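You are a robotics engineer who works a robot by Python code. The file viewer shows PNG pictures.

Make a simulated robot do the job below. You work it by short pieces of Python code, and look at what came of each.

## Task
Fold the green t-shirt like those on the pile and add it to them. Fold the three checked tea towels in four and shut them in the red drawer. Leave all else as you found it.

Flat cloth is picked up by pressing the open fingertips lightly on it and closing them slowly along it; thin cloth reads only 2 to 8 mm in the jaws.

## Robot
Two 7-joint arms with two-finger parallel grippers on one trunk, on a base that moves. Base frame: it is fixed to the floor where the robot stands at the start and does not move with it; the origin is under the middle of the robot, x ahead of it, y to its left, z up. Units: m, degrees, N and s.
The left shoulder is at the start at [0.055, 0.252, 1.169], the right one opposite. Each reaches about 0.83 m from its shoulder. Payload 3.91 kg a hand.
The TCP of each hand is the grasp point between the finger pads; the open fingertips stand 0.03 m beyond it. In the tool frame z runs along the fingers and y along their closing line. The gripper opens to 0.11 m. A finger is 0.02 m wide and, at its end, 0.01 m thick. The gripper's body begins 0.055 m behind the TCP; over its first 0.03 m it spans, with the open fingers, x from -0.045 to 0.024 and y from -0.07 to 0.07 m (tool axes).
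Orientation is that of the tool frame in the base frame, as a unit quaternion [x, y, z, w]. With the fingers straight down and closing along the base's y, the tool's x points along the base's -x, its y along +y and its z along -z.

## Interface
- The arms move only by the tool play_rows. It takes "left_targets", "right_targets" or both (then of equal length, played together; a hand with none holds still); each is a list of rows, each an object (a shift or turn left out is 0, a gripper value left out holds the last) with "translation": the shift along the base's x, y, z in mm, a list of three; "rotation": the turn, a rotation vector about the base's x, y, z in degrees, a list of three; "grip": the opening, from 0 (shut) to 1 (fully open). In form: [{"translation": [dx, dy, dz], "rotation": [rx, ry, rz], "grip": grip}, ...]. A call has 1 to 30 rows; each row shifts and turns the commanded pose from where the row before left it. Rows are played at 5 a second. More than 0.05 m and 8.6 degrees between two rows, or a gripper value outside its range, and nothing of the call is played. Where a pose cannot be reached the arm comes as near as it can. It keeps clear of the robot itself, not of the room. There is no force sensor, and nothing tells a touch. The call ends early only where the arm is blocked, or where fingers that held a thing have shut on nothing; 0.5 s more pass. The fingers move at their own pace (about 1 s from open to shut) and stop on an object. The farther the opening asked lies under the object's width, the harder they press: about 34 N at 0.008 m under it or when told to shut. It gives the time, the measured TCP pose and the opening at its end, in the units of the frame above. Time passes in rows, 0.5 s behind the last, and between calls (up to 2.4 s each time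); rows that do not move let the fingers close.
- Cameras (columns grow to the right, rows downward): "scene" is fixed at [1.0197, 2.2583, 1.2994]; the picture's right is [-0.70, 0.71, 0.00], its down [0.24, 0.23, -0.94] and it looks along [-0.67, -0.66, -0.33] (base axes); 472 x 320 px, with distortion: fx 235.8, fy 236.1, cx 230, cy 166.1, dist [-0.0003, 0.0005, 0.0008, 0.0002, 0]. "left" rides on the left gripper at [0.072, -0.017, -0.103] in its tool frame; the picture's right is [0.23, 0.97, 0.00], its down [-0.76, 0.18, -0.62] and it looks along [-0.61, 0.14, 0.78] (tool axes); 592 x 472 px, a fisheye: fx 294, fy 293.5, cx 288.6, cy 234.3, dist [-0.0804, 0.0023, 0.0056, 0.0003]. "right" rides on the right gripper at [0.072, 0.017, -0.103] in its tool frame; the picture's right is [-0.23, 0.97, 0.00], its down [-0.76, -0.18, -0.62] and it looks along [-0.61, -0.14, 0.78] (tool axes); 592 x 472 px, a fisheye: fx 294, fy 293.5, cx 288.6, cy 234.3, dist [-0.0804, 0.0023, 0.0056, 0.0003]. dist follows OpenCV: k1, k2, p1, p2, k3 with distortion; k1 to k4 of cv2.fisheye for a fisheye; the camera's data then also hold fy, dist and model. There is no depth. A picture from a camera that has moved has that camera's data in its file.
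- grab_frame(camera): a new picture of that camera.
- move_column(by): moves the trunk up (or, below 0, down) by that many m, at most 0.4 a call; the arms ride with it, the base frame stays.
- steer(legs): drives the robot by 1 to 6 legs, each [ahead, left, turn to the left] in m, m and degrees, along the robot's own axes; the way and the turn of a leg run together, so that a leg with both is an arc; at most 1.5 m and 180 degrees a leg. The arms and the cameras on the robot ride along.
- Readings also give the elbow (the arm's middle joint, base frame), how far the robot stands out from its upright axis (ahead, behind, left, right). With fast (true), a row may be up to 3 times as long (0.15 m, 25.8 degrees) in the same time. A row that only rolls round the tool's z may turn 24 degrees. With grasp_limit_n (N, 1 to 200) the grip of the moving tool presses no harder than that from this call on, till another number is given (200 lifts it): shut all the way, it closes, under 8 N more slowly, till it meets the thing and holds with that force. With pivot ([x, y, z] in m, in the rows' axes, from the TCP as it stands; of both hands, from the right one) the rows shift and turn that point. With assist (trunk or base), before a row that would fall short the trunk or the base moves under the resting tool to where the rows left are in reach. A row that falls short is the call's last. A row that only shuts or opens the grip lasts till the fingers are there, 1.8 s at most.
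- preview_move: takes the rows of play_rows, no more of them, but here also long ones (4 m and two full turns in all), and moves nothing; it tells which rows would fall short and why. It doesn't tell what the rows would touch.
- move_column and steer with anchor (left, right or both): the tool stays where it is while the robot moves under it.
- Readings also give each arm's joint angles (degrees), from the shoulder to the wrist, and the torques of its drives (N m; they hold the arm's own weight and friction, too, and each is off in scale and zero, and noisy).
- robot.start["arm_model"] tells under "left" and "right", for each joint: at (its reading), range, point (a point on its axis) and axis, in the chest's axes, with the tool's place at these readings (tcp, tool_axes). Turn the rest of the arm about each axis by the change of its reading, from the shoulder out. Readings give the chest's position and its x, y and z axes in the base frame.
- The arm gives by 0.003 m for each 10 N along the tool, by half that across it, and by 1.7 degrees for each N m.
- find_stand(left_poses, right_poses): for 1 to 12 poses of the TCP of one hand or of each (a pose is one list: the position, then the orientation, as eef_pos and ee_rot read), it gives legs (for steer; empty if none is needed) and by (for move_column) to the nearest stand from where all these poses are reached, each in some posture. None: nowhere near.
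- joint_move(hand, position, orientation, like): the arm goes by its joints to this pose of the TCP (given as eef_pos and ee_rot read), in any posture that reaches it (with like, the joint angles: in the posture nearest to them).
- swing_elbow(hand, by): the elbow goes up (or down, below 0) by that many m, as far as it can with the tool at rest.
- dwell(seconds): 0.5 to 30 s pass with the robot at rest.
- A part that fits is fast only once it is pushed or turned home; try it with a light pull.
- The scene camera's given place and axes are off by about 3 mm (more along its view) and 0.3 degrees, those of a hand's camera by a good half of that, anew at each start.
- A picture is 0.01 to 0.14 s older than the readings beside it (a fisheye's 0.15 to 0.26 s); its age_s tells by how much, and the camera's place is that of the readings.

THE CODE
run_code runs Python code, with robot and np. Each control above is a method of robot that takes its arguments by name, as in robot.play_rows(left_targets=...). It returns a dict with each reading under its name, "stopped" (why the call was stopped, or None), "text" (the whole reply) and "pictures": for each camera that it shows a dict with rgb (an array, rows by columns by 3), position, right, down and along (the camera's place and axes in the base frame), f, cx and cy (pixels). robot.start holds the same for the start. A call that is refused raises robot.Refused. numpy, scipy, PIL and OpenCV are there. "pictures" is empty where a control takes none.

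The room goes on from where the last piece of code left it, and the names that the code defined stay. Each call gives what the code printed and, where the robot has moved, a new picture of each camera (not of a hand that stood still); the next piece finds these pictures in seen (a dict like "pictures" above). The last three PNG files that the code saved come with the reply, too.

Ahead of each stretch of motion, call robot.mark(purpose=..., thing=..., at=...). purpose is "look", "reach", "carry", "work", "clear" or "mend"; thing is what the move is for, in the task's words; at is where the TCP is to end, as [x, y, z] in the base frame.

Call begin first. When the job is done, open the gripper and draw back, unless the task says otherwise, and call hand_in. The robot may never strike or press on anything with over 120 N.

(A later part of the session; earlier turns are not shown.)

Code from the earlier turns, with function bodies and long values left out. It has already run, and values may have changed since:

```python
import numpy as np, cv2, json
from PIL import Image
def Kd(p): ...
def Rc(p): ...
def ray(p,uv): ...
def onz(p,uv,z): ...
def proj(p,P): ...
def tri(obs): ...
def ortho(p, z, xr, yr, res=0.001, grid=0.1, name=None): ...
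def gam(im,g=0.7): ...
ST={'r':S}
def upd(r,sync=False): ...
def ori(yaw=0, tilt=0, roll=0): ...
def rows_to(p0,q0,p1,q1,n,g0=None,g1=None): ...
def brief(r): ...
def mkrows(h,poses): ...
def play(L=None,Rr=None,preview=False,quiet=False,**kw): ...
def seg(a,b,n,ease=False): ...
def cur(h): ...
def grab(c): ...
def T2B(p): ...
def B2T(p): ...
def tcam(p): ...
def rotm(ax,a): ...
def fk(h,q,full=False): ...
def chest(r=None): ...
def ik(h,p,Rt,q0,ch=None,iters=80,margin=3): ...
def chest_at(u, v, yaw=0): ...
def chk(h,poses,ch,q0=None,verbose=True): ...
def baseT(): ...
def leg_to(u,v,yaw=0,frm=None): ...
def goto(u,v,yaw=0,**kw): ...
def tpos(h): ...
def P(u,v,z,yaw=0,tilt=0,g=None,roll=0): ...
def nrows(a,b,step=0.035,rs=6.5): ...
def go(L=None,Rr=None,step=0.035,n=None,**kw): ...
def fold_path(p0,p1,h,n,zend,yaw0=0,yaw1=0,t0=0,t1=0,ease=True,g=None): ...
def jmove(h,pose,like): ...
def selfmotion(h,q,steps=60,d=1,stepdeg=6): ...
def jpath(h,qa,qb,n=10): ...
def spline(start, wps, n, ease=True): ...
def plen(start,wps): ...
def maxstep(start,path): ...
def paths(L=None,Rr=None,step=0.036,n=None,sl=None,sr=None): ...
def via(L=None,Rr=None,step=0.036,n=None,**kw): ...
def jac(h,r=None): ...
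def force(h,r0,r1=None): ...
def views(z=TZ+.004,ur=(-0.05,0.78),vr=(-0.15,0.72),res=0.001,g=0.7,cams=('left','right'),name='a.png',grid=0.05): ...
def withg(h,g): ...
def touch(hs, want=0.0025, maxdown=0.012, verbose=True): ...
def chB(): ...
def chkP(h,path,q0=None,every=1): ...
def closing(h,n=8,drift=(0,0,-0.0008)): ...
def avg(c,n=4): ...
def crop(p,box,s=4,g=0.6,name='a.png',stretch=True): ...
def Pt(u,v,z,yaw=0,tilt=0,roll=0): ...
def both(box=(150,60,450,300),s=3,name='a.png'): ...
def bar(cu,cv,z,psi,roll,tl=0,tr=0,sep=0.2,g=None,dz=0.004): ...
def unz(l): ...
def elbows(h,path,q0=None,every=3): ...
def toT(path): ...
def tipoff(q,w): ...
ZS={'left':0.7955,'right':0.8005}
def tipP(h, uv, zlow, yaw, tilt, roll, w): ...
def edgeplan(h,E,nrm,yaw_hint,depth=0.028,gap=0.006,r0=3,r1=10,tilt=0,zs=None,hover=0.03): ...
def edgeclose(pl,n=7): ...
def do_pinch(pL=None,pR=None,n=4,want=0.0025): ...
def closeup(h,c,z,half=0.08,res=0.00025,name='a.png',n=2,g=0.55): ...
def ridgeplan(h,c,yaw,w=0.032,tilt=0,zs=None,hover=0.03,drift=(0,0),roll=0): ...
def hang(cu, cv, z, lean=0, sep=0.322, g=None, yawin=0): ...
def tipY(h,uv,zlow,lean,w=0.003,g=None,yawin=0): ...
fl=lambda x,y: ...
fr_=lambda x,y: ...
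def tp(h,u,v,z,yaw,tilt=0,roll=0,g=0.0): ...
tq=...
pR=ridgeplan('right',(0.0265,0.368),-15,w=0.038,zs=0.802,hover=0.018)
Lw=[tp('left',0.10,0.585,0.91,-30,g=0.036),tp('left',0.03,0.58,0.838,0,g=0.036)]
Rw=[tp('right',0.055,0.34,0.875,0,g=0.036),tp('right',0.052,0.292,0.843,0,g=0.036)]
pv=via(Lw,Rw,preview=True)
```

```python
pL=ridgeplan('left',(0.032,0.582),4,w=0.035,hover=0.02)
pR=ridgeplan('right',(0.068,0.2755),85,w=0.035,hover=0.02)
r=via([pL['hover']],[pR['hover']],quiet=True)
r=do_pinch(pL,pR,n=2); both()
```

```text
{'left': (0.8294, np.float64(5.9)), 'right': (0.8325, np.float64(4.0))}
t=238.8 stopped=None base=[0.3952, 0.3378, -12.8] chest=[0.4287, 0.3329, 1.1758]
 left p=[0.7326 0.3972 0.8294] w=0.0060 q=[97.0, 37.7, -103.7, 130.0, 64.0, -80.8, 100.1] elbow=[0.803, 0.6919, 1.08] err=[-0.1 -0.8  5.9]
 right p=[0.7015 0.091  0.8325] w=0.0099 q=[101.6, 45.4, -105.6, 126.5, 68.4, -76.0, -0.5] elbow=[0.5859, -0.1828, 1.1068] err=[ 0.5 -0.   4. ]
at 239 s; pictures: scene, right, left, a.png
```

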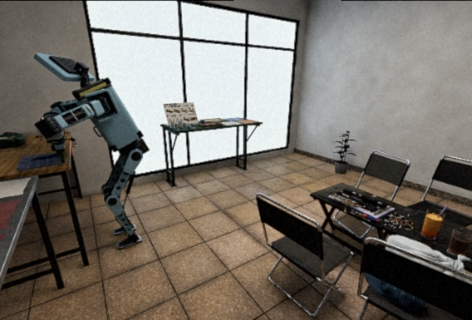

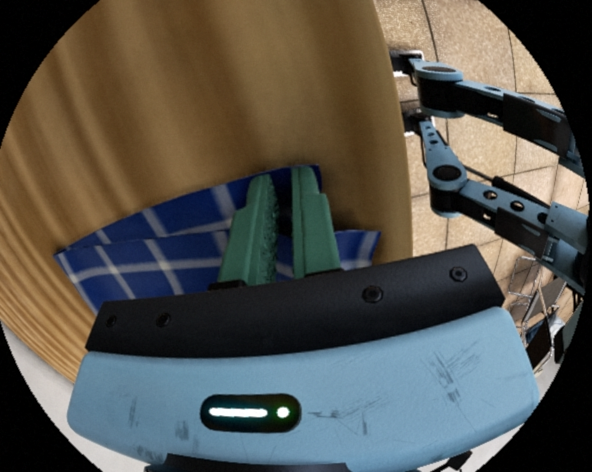

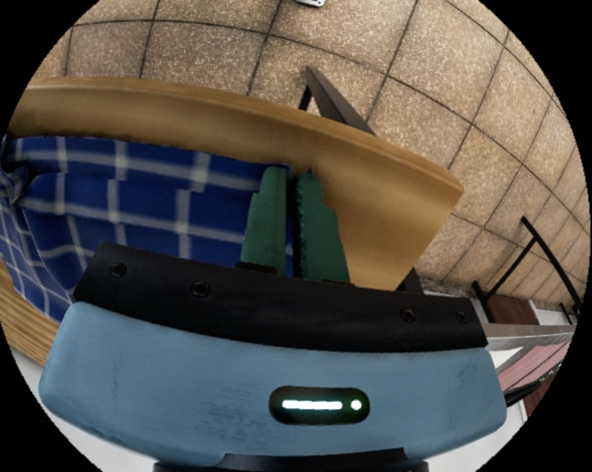

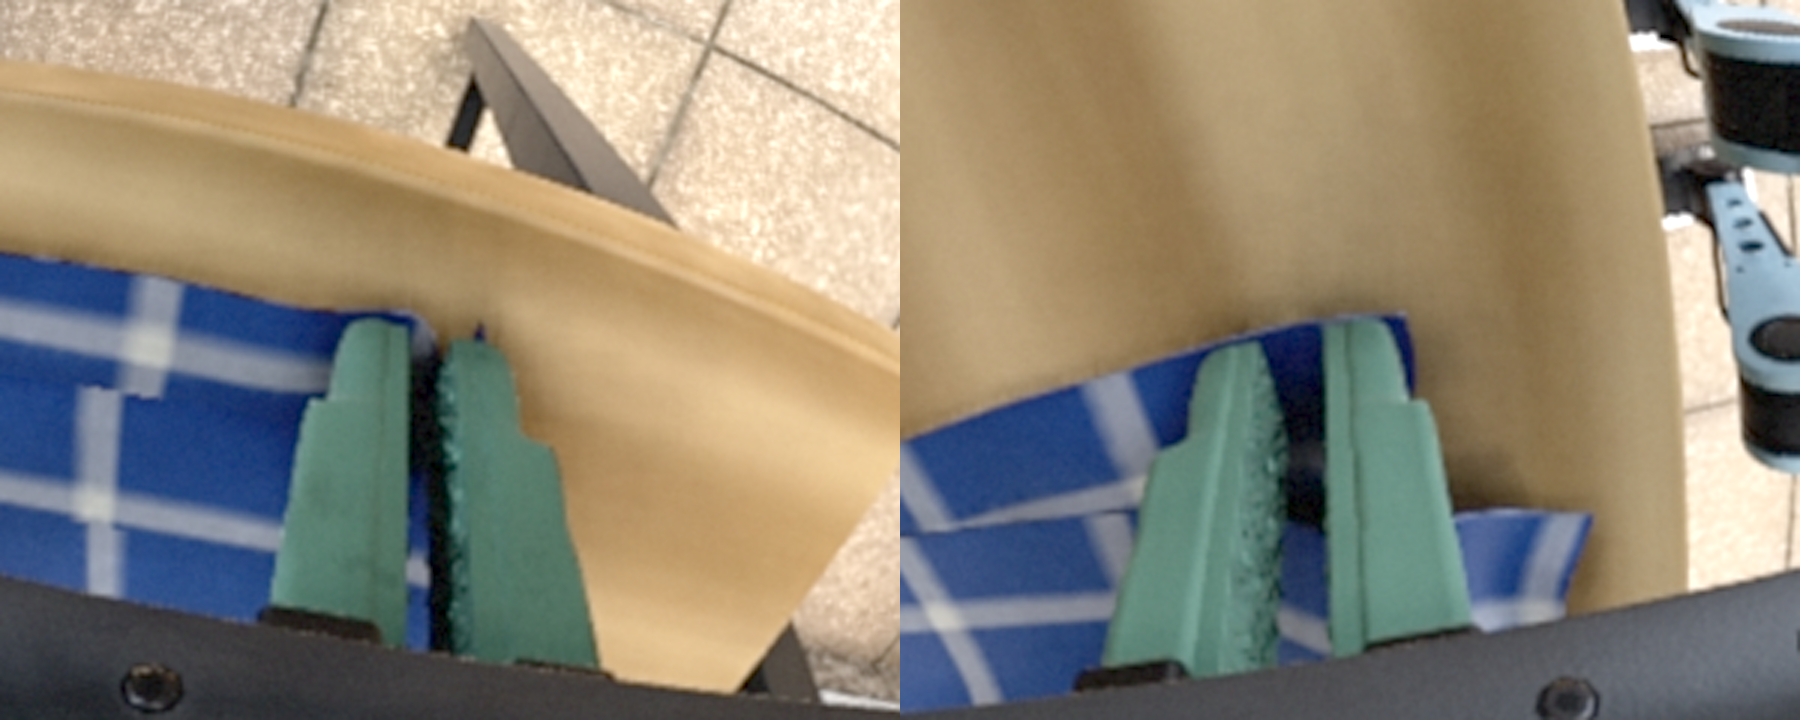

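```python
def hang2(cu,cv,z,lean=0,sep=0.303):
    return P(cu,cv+sep/2,z,0,lean,None,0),P(cu+0.005,cv-sep/2,z-0.008,90,0,None,-lean)
r=via([P(0.035,0.58,0.87,2,0)],[P(0.062,0.277,0.87,87,0)],n=3)
if min(r['left_width'],r['right_width'])>0.0015:
    Lw,Rw=unz([hang2(0.08,0.44,1.05,5),hang2(0.13,0.455,1.33,35)])
    pv=via(Lw,Rw,preview=True)
    if 'every row' in pv['text']:
        r=via(Lw,Rw); s_=avg('scene',6); crop(s_,(0,40,140,200),5,0.6)
```

```text
!! clock: 239.7
left_eef_pos: [0.7353, 0.3956, 0.8669]
left_ee_rot: [0.092, 0.996, 0.0, 0.002]
left_width: 0.0
left_joint angles: [101.6, 37.9, -101.2, 132.5, 70.2, -83.1, 99.0]
left_joint torques: [13.54, -0.22, 7.25, 2.62, -0.29, 0.0, -0.1]
left_elbow: [0.8091, 0.691, 1.1041]
right_eef_pos: [0.6956, 0.0934, 0.8672]
right_ee_rot: [-0.603, 0.798, 0.001, 0.001]
right_width: 0.0096
right_joint angles: [104.9, 46.6, -103.4, 130.6, 72.4, -79.0, -0.4]
right_joint torques: [14.61, 1.33, 7.49, 2.82, 0.16, -0.2, -0.05]
right_elbow: [0.584, -0.187, 1.123]
left joints allow a turn about the tool's z of: [280.0, -90.0]
right joints allow a turn about the tool's z of: [180.0, -180.0]
trunk travel left (down, up): [-0.429, 0.086]
robot x, y, heading: [0.3952, 0.3378, -12.8]
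stands out: [0.4, 0.28, 0.5, 0.54]
chest position: [0.4296, 0.3328, 1.1759]
chest axes: [[0.8939, -0.201, -0.4006], [0.2194, 0.9756, 0.0], [0.3908, -0.0879, 0.9163]]
stopped in row 3 (left hand): the held thing left the tool; the commanded pose is now the measured one
t=239.7 stopped=stopped in row 3 (left hand): the held thing left the tool; the commanded pose is now the measured one base=[0.3952, 0.3378, -12.8] chest=[0.4296, 0.3328, 1.1759]
 left p=[0.7353 0.3956 0.8669] w=0.0000 q=[101.6, 37.9, -101.2, 132.5, 70.2, -83.1, 99.0] elbow=[0.8091, 0.691, 1.1041] err=[ 0.1  0.2 -3.1]
 right p=[0.6956 0.0934 0.8672] w=0.0096 q=[104.9, 46.6, -103.4, 130.6, 72.4, -79.0, -0.4] elbow=[0.584, -0.187, 1.123] err=[ 0.2 -0.4 -2.8]
at 240 s; pictures: scene, right, left
```

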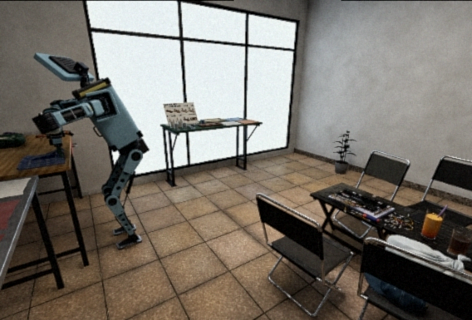

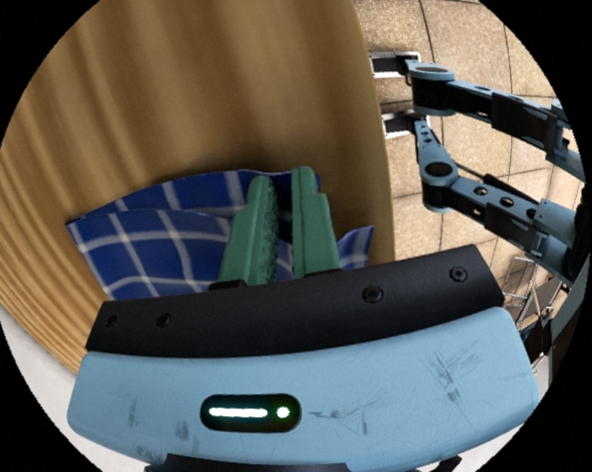

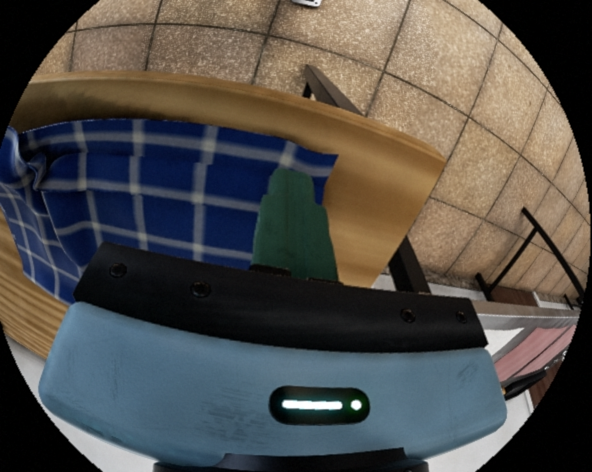

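```python
upd(ST['r'],True)
_play=play
def play(L=None,Rr=None,preview=False,quiet=False,**kw):
    r=_play(L,Rr,preview,quiet,**kw)
    if not preview and 'now the measured' in r['text']: upd(r,True)
    return r
r=via([tp('left',0.031,0.572,0.832,2,g=0.052)],None,n=3,quiet=True)
a=closeup('left',(0.06,0.56),0.798)
```

```text
at 241 s; pictures: scene, left, a.png
```

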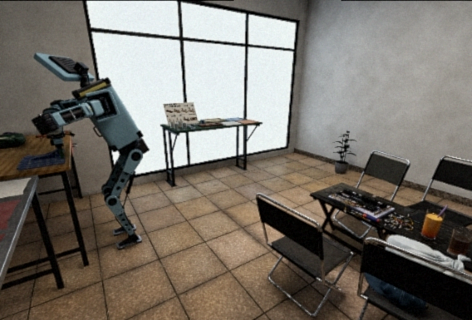

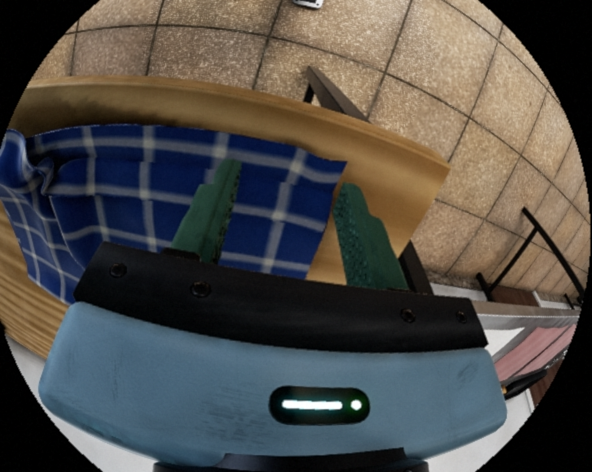

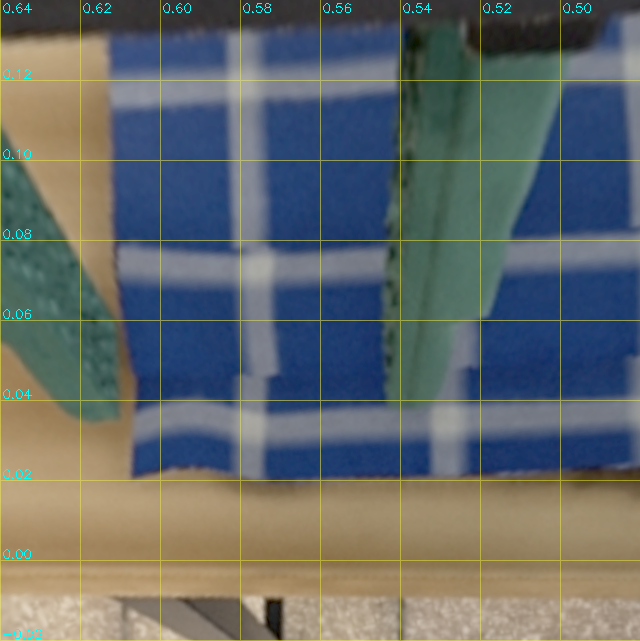

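```python
ZS['left']=0.7975; ZS['right']=0.801
pL=ridgeplan('left',(0.028,0.573),1,w=0.05)
r=do_pinch(pL,None,n=3,want=0.002)
r=via([P(0.032,0.575,0.87,1,0)],None,n=3)
both()
```

```text
{'left': (0.8293, np.float64(3.8))}
!! clock: 244.4
left_eef_pos: [0.7268, 0.3892, 0.8297]
left_ee_rot: [0.103, 0.995, -0.001, 0.0]
left_width: 0.0276
left_joint angles: [97.0, 35.8, -103.8, 129.8, 64.2, -81.2, 98.6]
left_joint torques: [12.36, -1.77, 6.14, 2.65, -0.34, 0.04, -0.14]
left_elbow: [0.8071, 0.6818, 1.0789]
right_eef_pos: [0.6956, 0.0934, 0.8675]
right_ee_rot: [-0.603, 0.798, 0.001, 0.001]
right_width: 0.0009
right_joint angles: [105.0, 46.6, -103.4, 130.5, 72.5, -79.0, -0.4]
right_joint torques: [14.09, 1.37, 7.27, 2.71, 0.05, -0.09, -0.06]
right_elbow: [0.5839, -0.1869, 1.124]
left joints allow a turn about the tool's z of: [290.0, -90.0]
trunk travel left (down, up): [-0.429, 0.086]
robot x, y, heading: [0.3952, 0.3378, -12.8]
stands out: [0.4, 0.28, 0.49, 0.54]
chest position: [0.4294, 0.3329, 1.1759]
chest axes: [[0.894, -0.201, -0.4004], [0.2194, 0.9756, 0.0], [0.3906, -0.0879, 0.9164]]
stopped in row 3 (right hand): the held thing left the tool; the commanded pose is now the measured one
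t=244.4 stopped=stopped in row 3 (right hand): the held thing left the tool; the commanded pose is now the measured one base=[0.3952, 0.3378, -12.8] chest=[0.4294, 0.3329, 1.1759]
 left p=[0.7268 0.3892 0.8297] w=0.0276 q=[97.0, 35.8, -103.8, 129.8, 64.2, -81.2, 98.6] elbow=[0.8071, 0.6818, 1.0789] err=[-0.  -0.9  4.2]
 right p=[0.6956 0.0934 0.8675] w=0.0009 q=[105.0, 46.6, -103.4, 130.5, 72.5, -79.0, -0.4] elbow=[0.5839, -0.1869, 1.124] err=[0.  0.  0.3]
t=245.3 stopped=None base=[0.3952, 0.3378, -12.8] chest=[0.4294, 0.3329, 1.176]
 left p=[0.7312 0.3914 0.8692] w=0.0276 q=[100.7, 37.1, -99.9, 132.7, 70.3, -84.2, 98.4] elbow=[0.81, 0.687, 1.1] err=[ 0.   0.2 -0.8]
 right p=[0.6956 0.0934 0.8673] w=0.0009 q=[104.9, 46.6, -103.4, 130.5, 72.4, -79.0, -0.4] elbow=[0.5839, -0.1869, 1.124] err=[ 0.   0.  -0.2]
at 245 s; pictures: scene, right, left, a.png
```

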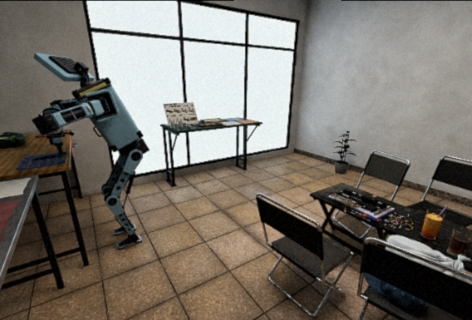

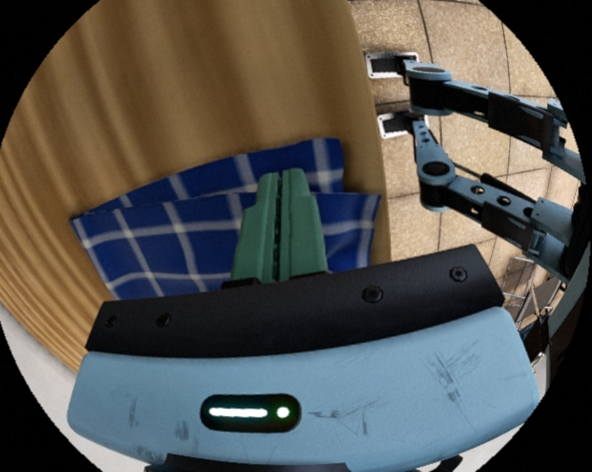

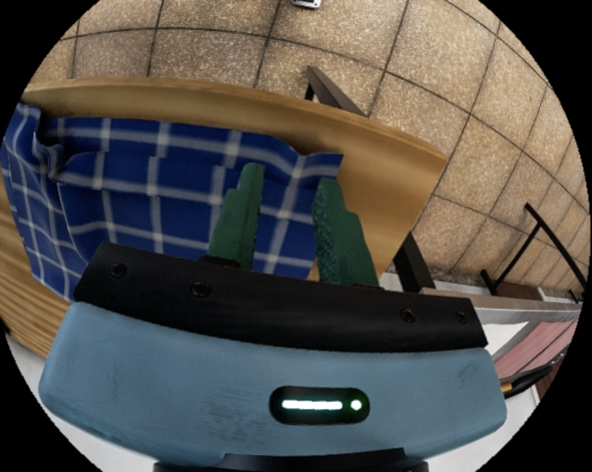

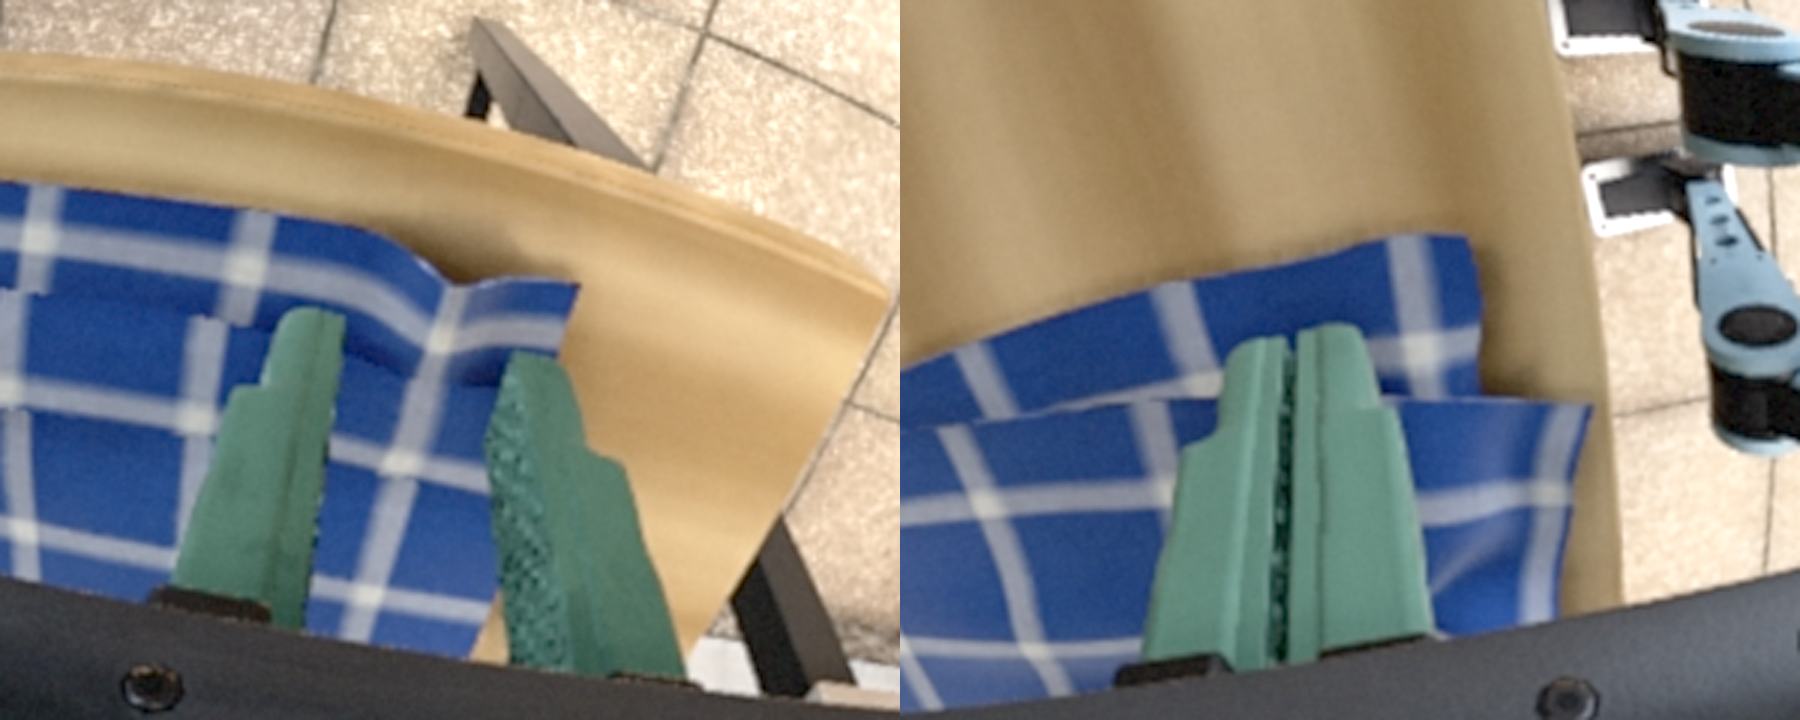

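```python
a=closeup('left',(0.06,0.56),0.799,name=None);b=closeup('right',(0.07,0.31),0.802,name=None);Image.fromarray(np.hstack([a,b])).save('a.png')
```

```text
at 245 s; pictures: a.png
```

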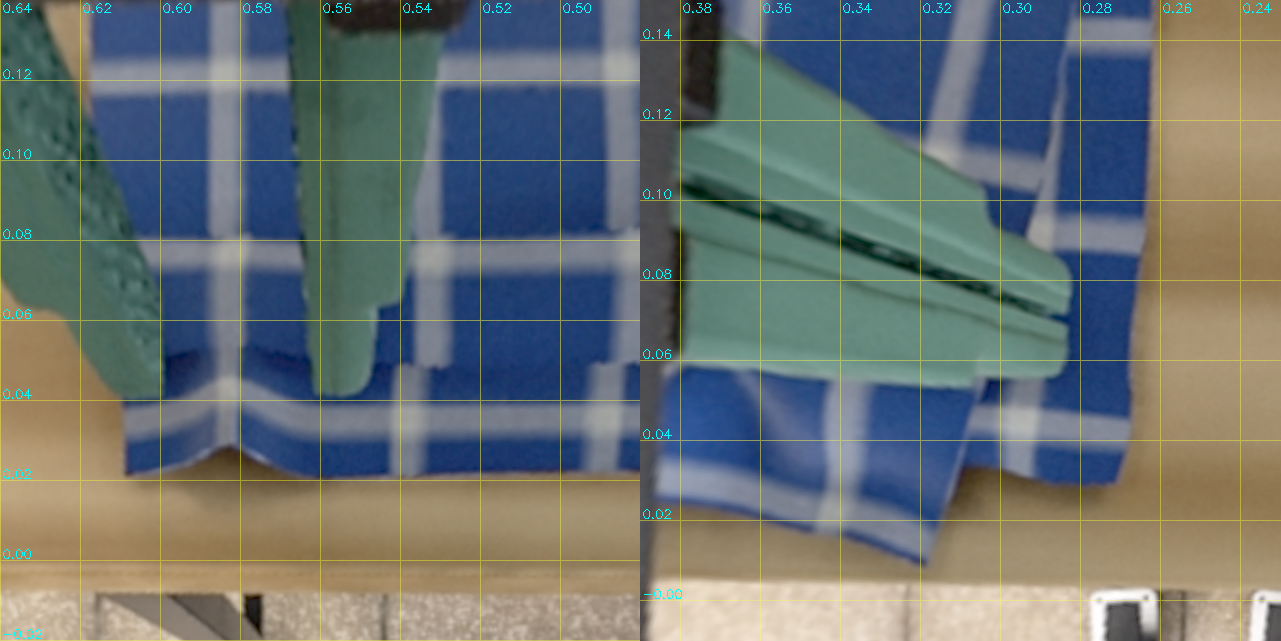

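```python
def do_pinch(pL=None,pR=None,n=4,want=0.002,nc=10):
    via([pL['down']] if pL else None,[pR['down']] if pR else None,n=n,quiet=True)
    touch([p['h'] for p in(pL,pR) if p],want=want)
    return play(edgeclose(pL,nc) if pL else None,edgeclose(pR,nc) if pR else None)
pL=ridgeplan('left',(0.028,0.578),1,w=0.046,hover=0.025,zs=0.7995)
pR=ridgeplan('right',(0.063,0.274),84,w=0.052,hover=0.025,zs=0.803)
r=via([pL['hover']],[pR['hover']],n=3,quiet=True)
r=do_pinch(pL,pR,n=3); both()
```

```text
{'left': (0.8293, np.float64(2.8)), 'right': (0.8325, np.float64(2.5))}
t=256.3 stopped=None base=[0.3952, 0.3378, -12.8] chest=[0.4289, 0.333, 1.1757]
 left p=[0.7285 0.3942 0.8293] w=0.0057 q=[97.1, 36.8, -103.9, 130.0, 64.4, -80.9, 97.9] elbow=[0.8049, 0.687, 1.08] err=[ 0.6 -0.8  2.8]
 right p=[0.6954 0.0919 0.8325] w=0.0057 q=[100.7, 45.9, -105.1, 127.8, 67.2, -76.7, 1.5] elbow=[0.5829, -0.1841, 1.1029] err=[-0.4  1.2  2.5]
at 256 s; pictures: scene, right, left, a.png
```

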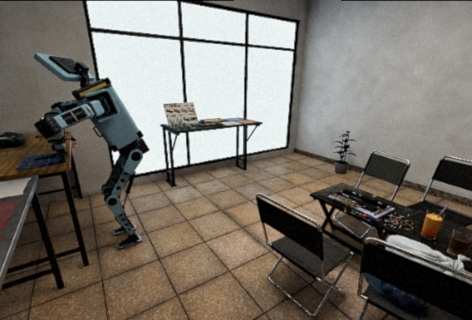

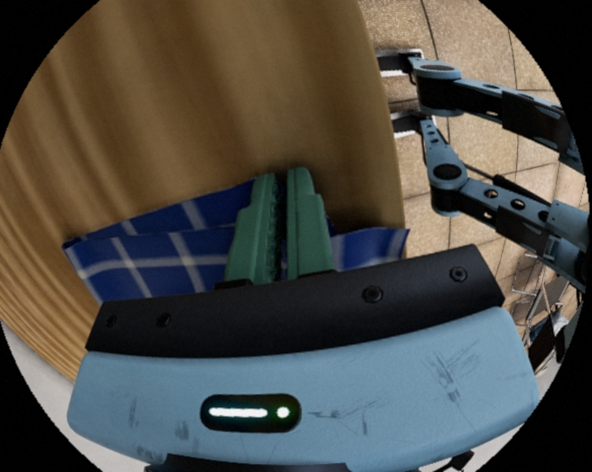

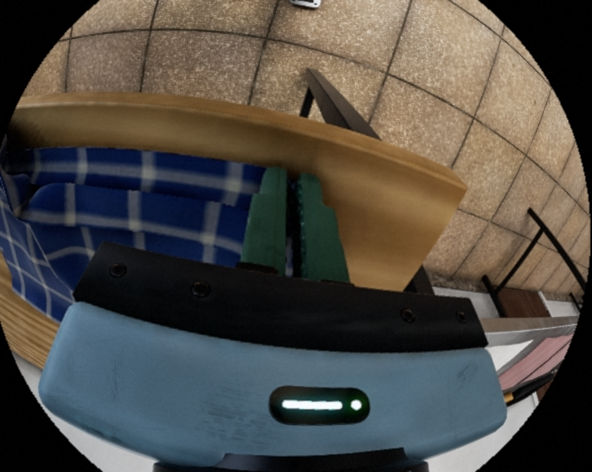

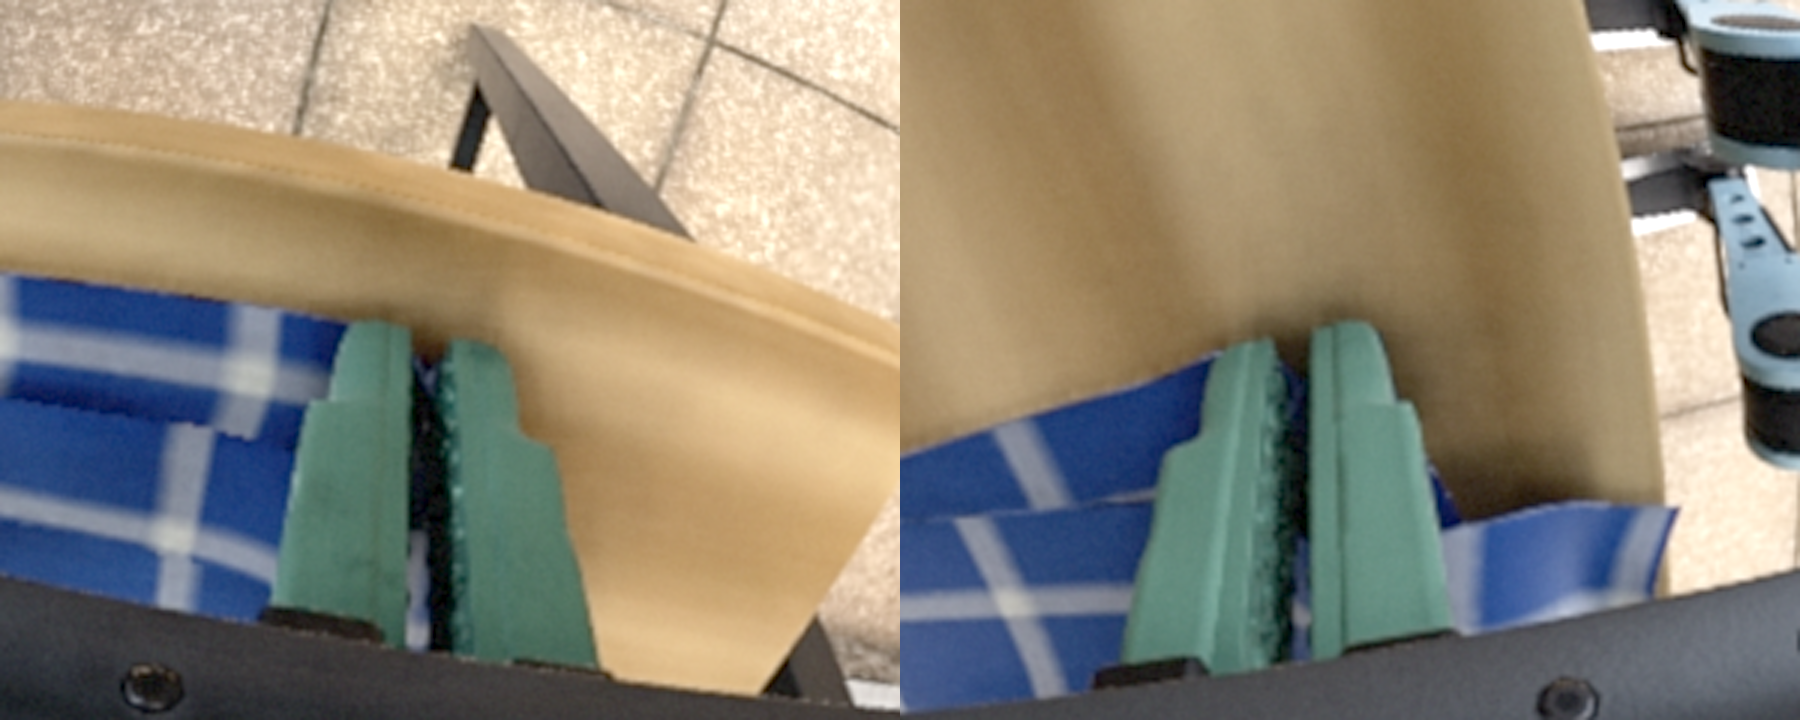

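```python
r=via([P(0.035,0.568,0.89,1,0)],[P(0.063,0.282,0.89,87,0)],n=4)
both()
```

```text
t=257.6 stopped=None base=[0.3952, 0.3378, -12.8] chest=[0.4296, 0.3327, 1.1759]
 left p=[0.7329 0.3832 0.8899] w=0.0024 q=[102.7, 35.8, -97.5, 132.7, 74.3, -85.9, 99.1] elbow=[0.8151, 0.6789, 1.1101] err=[ 0.3 -0.5 -0.1]
 right p=[0.6975 0.0985 0.8893] w=0.0021 q=[107.4, 45.8, -101.6, 131.7, 75.7, -81.0, 0.5] elbow=[0.589, -0.185, 1.1352] err=[ 0.   0.  -0.7]
at 258 s; pictures: scene, right, left, a.png
```

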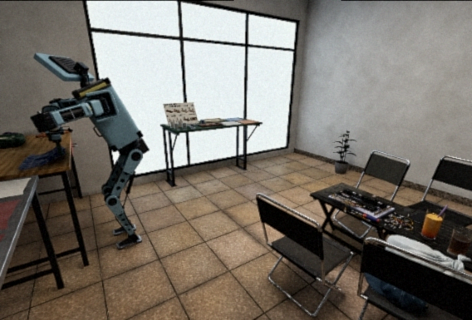

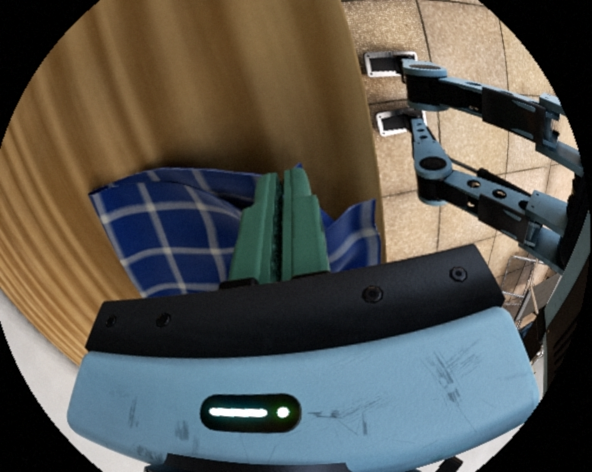

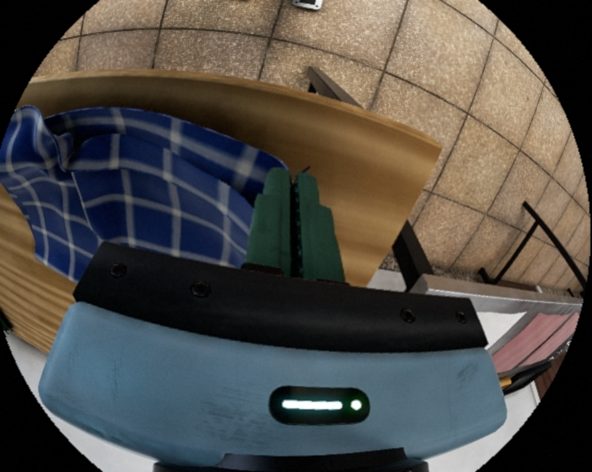

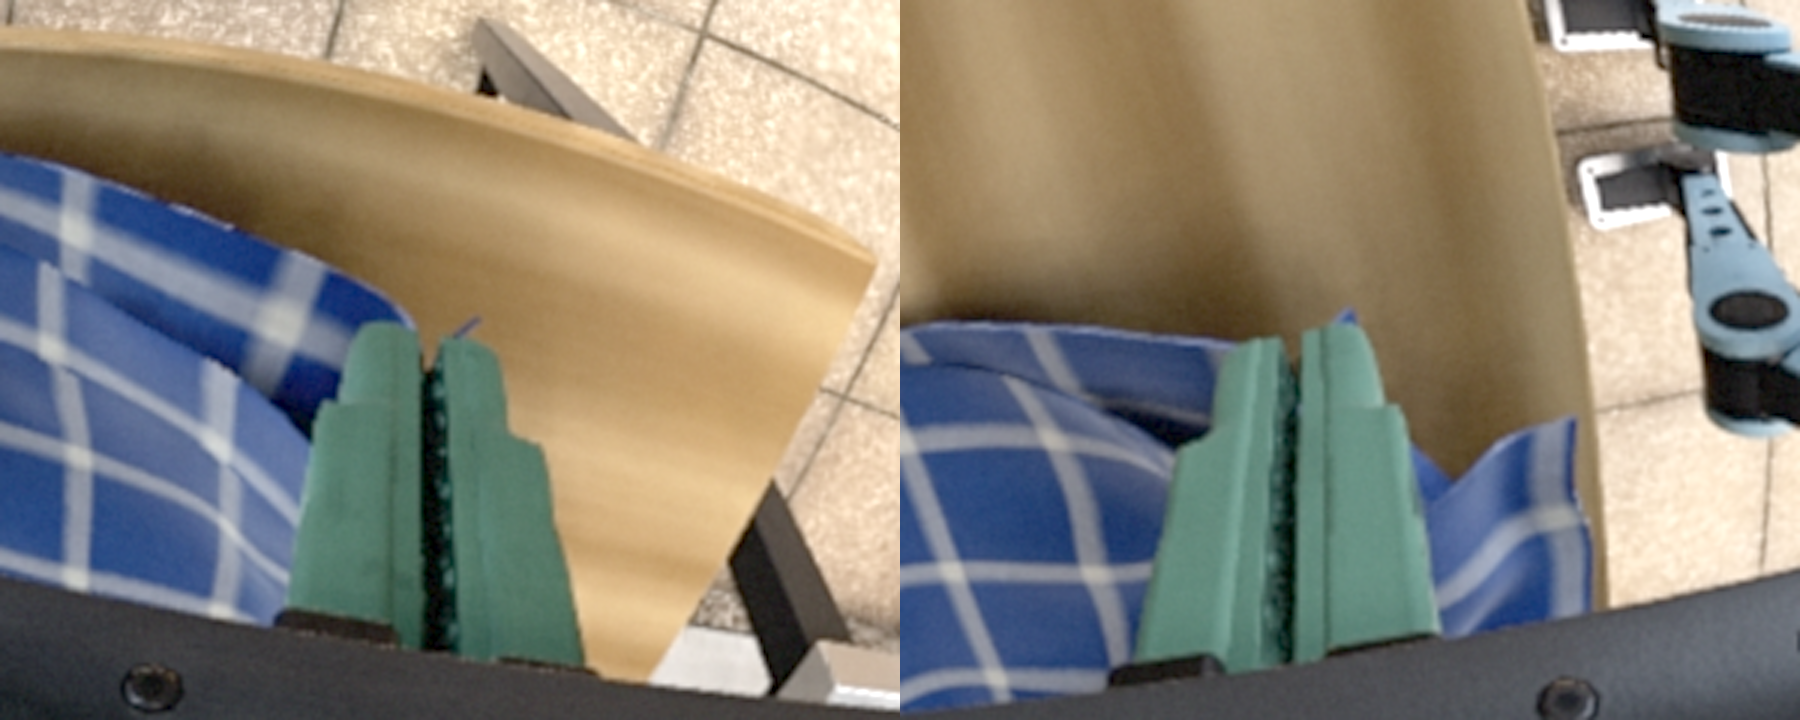

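```python
Lw,Rw=unz([hang2(0.08,0.435,1.05,5,0.288),hang2(0.14,0.45,1.33,35,0.29)])
pv=via(Lw,Rw,preview=True)
if 'every row' in pv['text']:
    r=via(Lw,Rw); s_=avg('scene',6); crop(s_,(0,40,140,200),5,0.6)
```

```text
PREVIEW every row is in reach
t=260.7 stopped=None base=[0.3952, 0.3378, -12.8] chest=[0.4294, 0.3328, 1.1764]
 left p=[0.8415 0.3867 1.3297] w=0.0024 q=[149.9, 34.5, -72.6, 107.8, 96.8, -107.0, 74.5] elbow=[0.7621, 0.6859, 1.348] err=[ 0.6 -0.4 -0.3]
 right p=[0.7831 0.1033 1.3219] w=0.0021 q=[150.0, 35.6, -74.3, 108.5, 96.8, -105.3, -16.1] elbow=[0.5761, -0.1329, 1.3461] err=[ 0.6  0.3 -0.1]
at 261 s; pictures: scene, right, left, a.png
```

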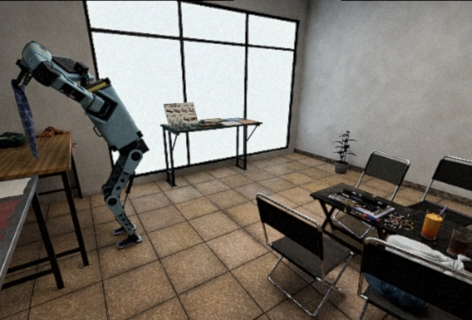

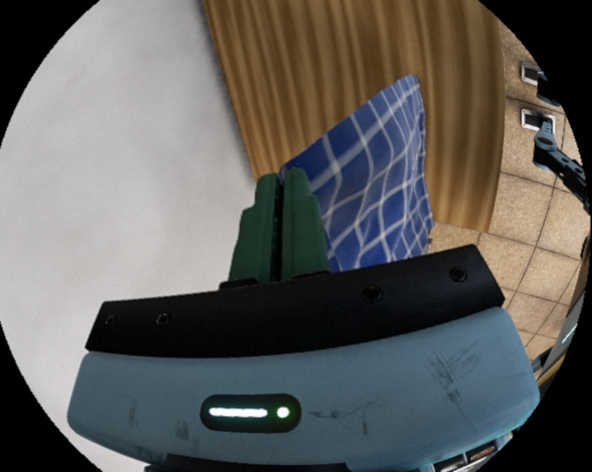

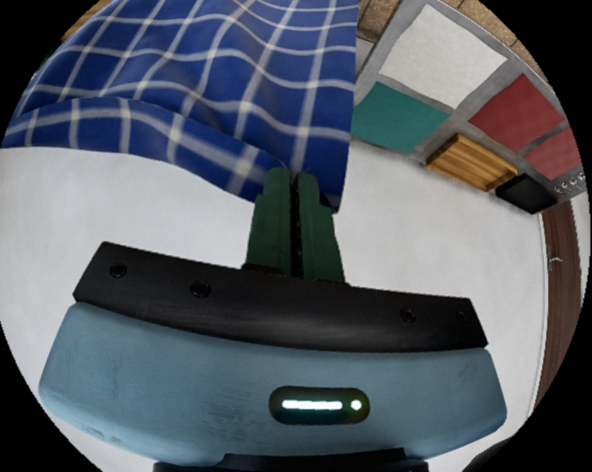

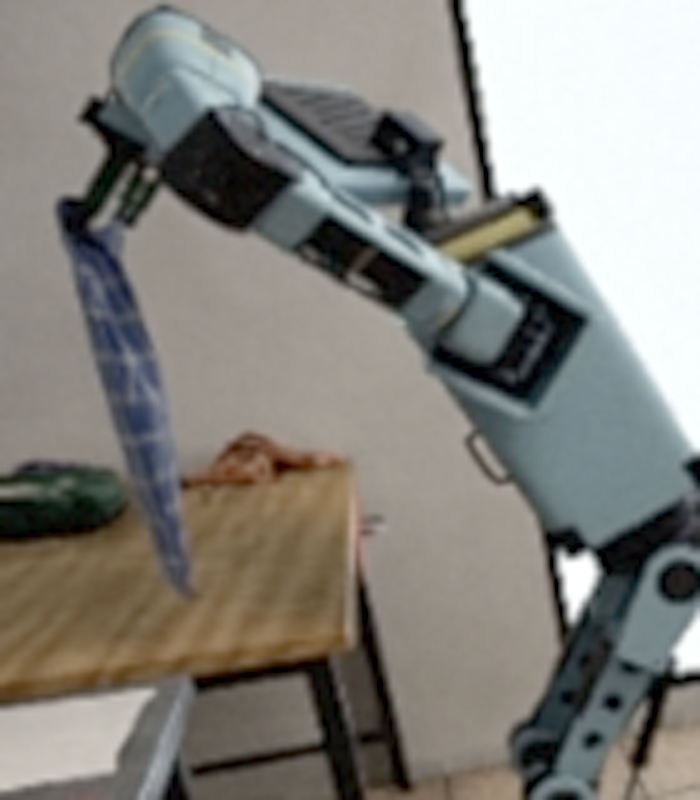

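```python
robot.mark(purpose='work',thing='blue tea towel, draw it over the table edge',at=T2B([0.33,0.61,1.1]).tolist())
cvl=0.465;sp=0.291
r=goto(-0.455,0.46,0)
Lw,Rw=unz([hang2(-0.045,cvl,1.27,25,sp),hang2(-0.055,cvl,1.18,10,sp)])
r=via(Lw,Rw,quiet=True)
r=goto(-0.285,0.46,0)
Lw,Rw=unz([hang2(0.24,cvl,1.15,2,sp),hang2(0.335,cvl,1.115,-3,sp)])
pv=via(Lw,Rw,preview=True)
if 'every row' in pv['text']:
    r=via(Lw,Rw,step=0.025)
    V=views(ur=(-0.05,0.5),vr=(0.15,0.75),z=0.801,g=0.6)
```

```text
t=262.9 stopped=None base=[0.2237, 0.3908, -12.7] chest=[0.2616, 0.3816, 1.1764]
 left p=[0.6735 0.4355 1.3291] w=0.0024 q=[149.9, 34.6, -72.6, 107.9, 96.9, -107.0, 74.6] elbow=[0.594, 0.734, 1.3481] err=[0. 0. 0.]
 right p=[0.6143 0.1508 1.321 ] w=0.0021 q=[149.9, 35.9, -74.3, 108.9, 96.6, -105.1, -15.9] elbow=[0.406, -0.0849, 1.345] err=[0. 0. 0.]
baseT [-0.4632  0.4639 -0.1   ]
t=266.9 stopped=None base=[0.3985, 0.3505, -12.9] chest=[0.4315, 0.34, 1.1763]
 left p=[0.8243 0.4033 1.1809] w=0.0024 q=[138.3, 39.1, -81.2, 116.4, 108.4, -100.6, 80.2] elbow=[0.7899, 0.709, 1.2879] err=[0. 0. 0.]
 right p=[0.7654 0.1187 1.1723] w=0.0021 q=[138.3, 38.3, -83.1, 115.9, 107.7, -99.0, -10.3] elbow=[0.601, -0.1437, 1.2892] err=[0. 0. 0.]
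baseT [-0.2838  0.4627 -0.3   ]
PREVIEW every row is in reach
t=269.5 stopped=None base=[0.3986, 0.3504, -12.9] chest=[0.4318, 0.3399, 1.1758]
 left p=[1.0349 0.3595 1.1153] w=0.0024 q=[126.9, 15.8, -89.5, 53.0, 99.8, -103.0, 38.5] elbow=[0.8311, 0.5721, 1.243] err=[ 0.3 -0.2  0.3]
 right p=[0.9757 0.0747 1.107 ] w=0.0021 q=[126.1, 13.5, -89.7, 50.6, 99.2, -102.3, -52.1] elbow=[0.699, -0.0278, 1.239] err=[-0.3  0.1  0. ]
at 270 s; pictures: scene, right, left, a.png
```

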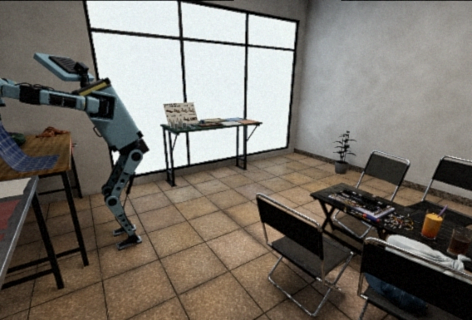

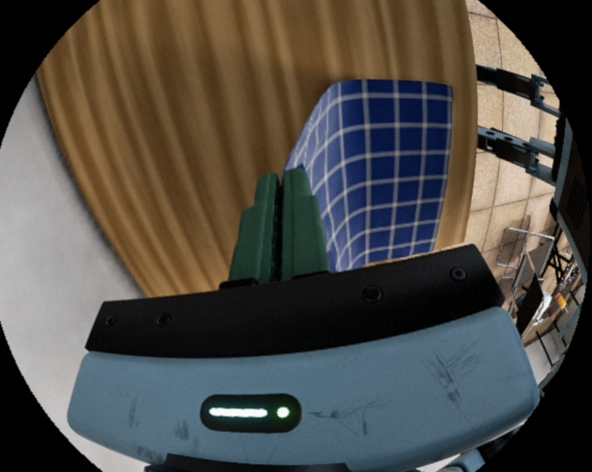

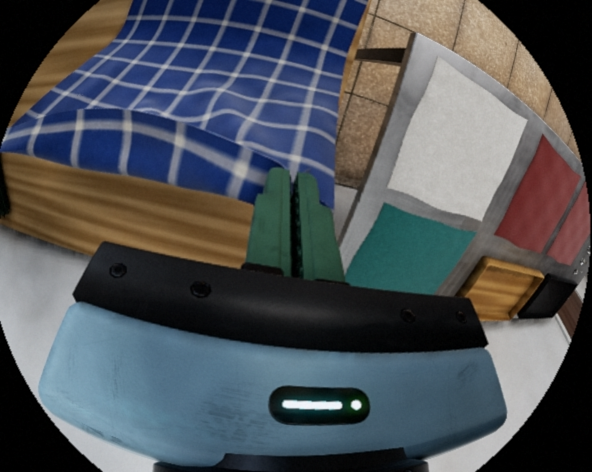

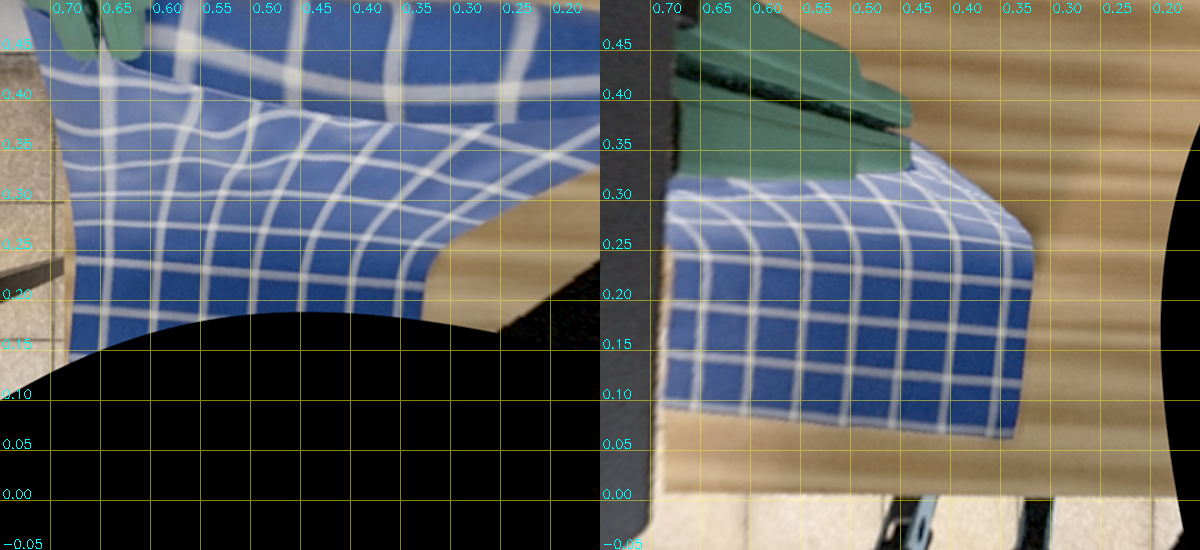

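```python
robot.mark(purpose='work',thing='blue tea towel, first fold',at=T2B([0.092,0.633,0.835]).tolist())
Lw=[tq('left',0.365,0.613,0.98,-3,0),tq('left',0.26,0.62,0.95,-4,-5),tq('left',0.15,0.628,0.885,-4,-10),tq('left',0.10,0.632,0.85,-4,-12)]
Rw=[tq('right',0.365,0.322,0.972,87,0,0),tq('right',0.27,0.328,0.945,86,0,0),tq('right',0.17,0.335,0.883,86,0,3),tq('right',0.128,0.339,0.852,86,0,5)]
pv=via(Lw,Rw,preview=True)
if 'every row' in pv['text']:
    r=via(Lw,Rw,step=0.025)
    V=views(ur=(0.0,0.4),vr=(0.25,0.75),z=0.801,g=0.6,res=0.0007)
```

```text
PREVIEW every row is in reach
t=273.9 stopped=None base=[0.3987, 0.3504, -12.9] chest=[0.4319, 0.3399, 1.1769]
 left p=[0.816  0.4308 0.8814] w=0.0024 q=[105.9, 41.8, -99.0, 114.3, 90.3, -83.7, 68.4] elbow=[0.807, 0.719, 1.1292] err=[ 0.1  0.6 -0. ]
 right p=[0.7767 0.1393 0.8826] w=0.0021 q=[108.4, 33.4, -101.0, 111.2, 85.9, -79.3, -8.1] elbow=[0.6451, -0.129, 1.137] err=[ 0.8  0.1 -0.3]
at 274 s; pictures: scene, right, left, a.png
```

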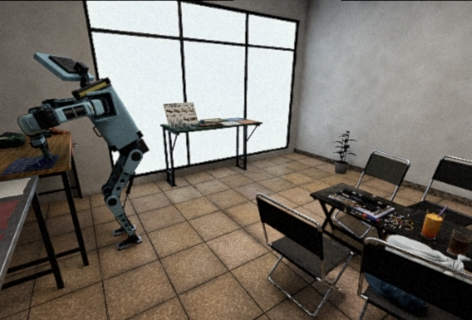

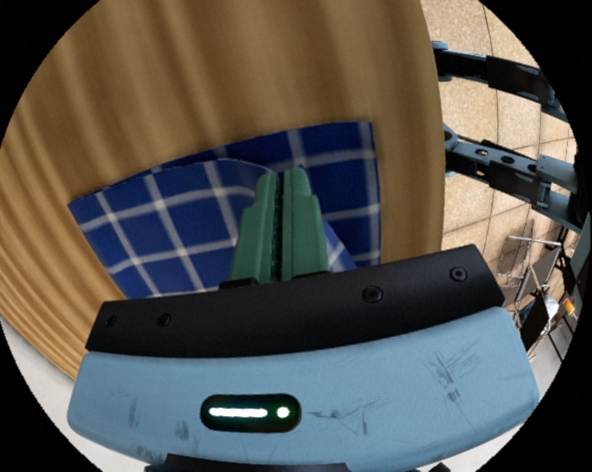

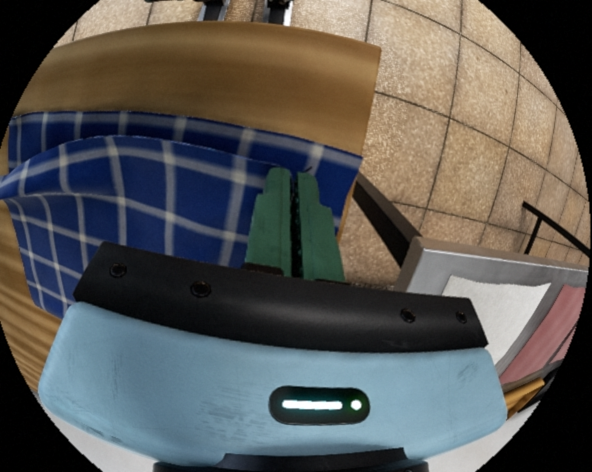

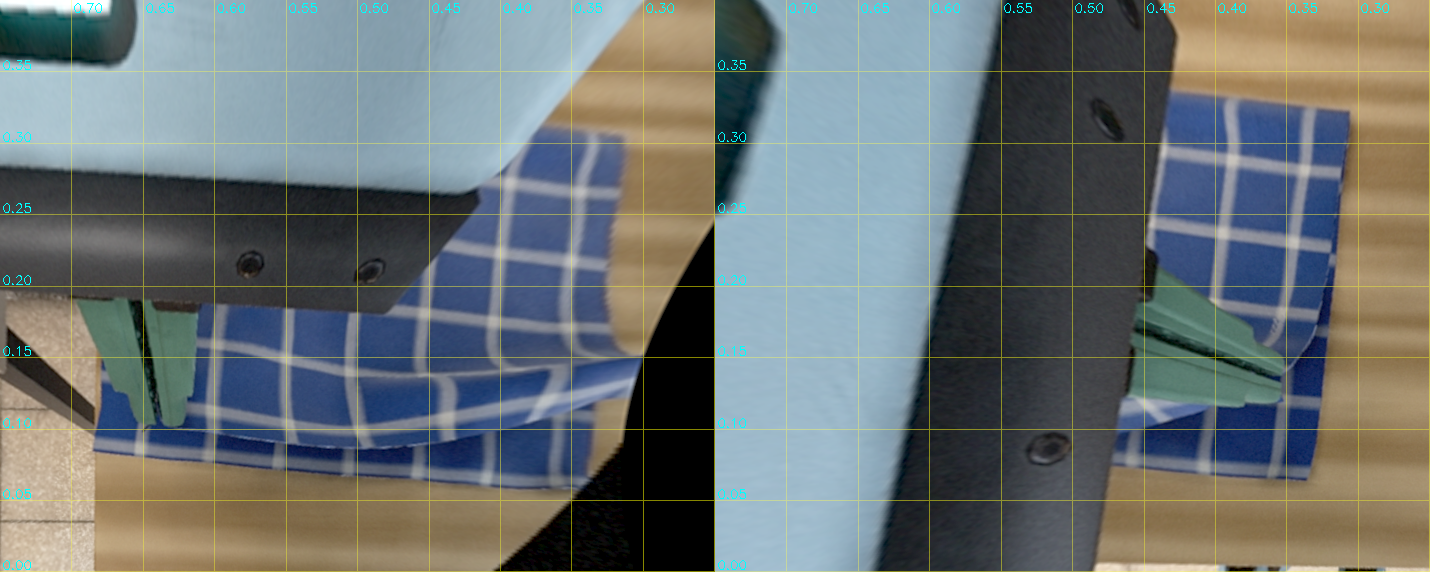

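```python
r=via([tq('left',0.090,0.631,0.83,-4,-12),tq('left',0.089,0.631,0.804,-4,-10)],[tq('right',0.121,0.339,0.833,86,0,3),tq('right',0.120,0.339,0.807,86,0,0)],step=0.015,quiet=True)
robot.mark(purpose='clear',thing='blue tea towel, folded in half',at=T2B([0.15,0.55,1.0]).tolist())
r=play([withg('left',0.05)],[withg('right',0.055)],quiet=True)
Lw=[tp('left',0.092,0.63,0.87,-4,-8,g=0.055),P(0.13,0.52,1.03,0,-8,0.06)]
Rw=[tp('right',0.12,0.335,0.87,80,0,0,0.055),P(0.13,0.24,1.03,25,-5,0.06)]
r=via(Lw,Rw)
V=views(ur=(0.0,0.4),vr=(0.25,0.75),z=0.801,g=0.6,res=0.0007)
```

```text
t=278.9 stopped=None base=[0.3987, 0.3505, -12.9] chest=[0.4321, 0.3403, 1.1766]
 left p=[0.8143 0.3168 1.03  ] w=0.0591 q=[119.9, 24.1, -88.8, 105.9, 104.6, -93.1, 82.1] elbow=[0.8352, 0.619, 1.2039] err=[-0.5  0.7  0. ]
 right p=[0.7536 0.0434 1.0304] w=0.0612 q=[124.6, 49.8, -94.0, 118.2, 101.8, -94.0, 43.3] elbow=[0.571, -0.1899, 1.2119] err=[-0.1  0.5  0.4]
at 279 s; pictures: scene, right, left, a.png
```

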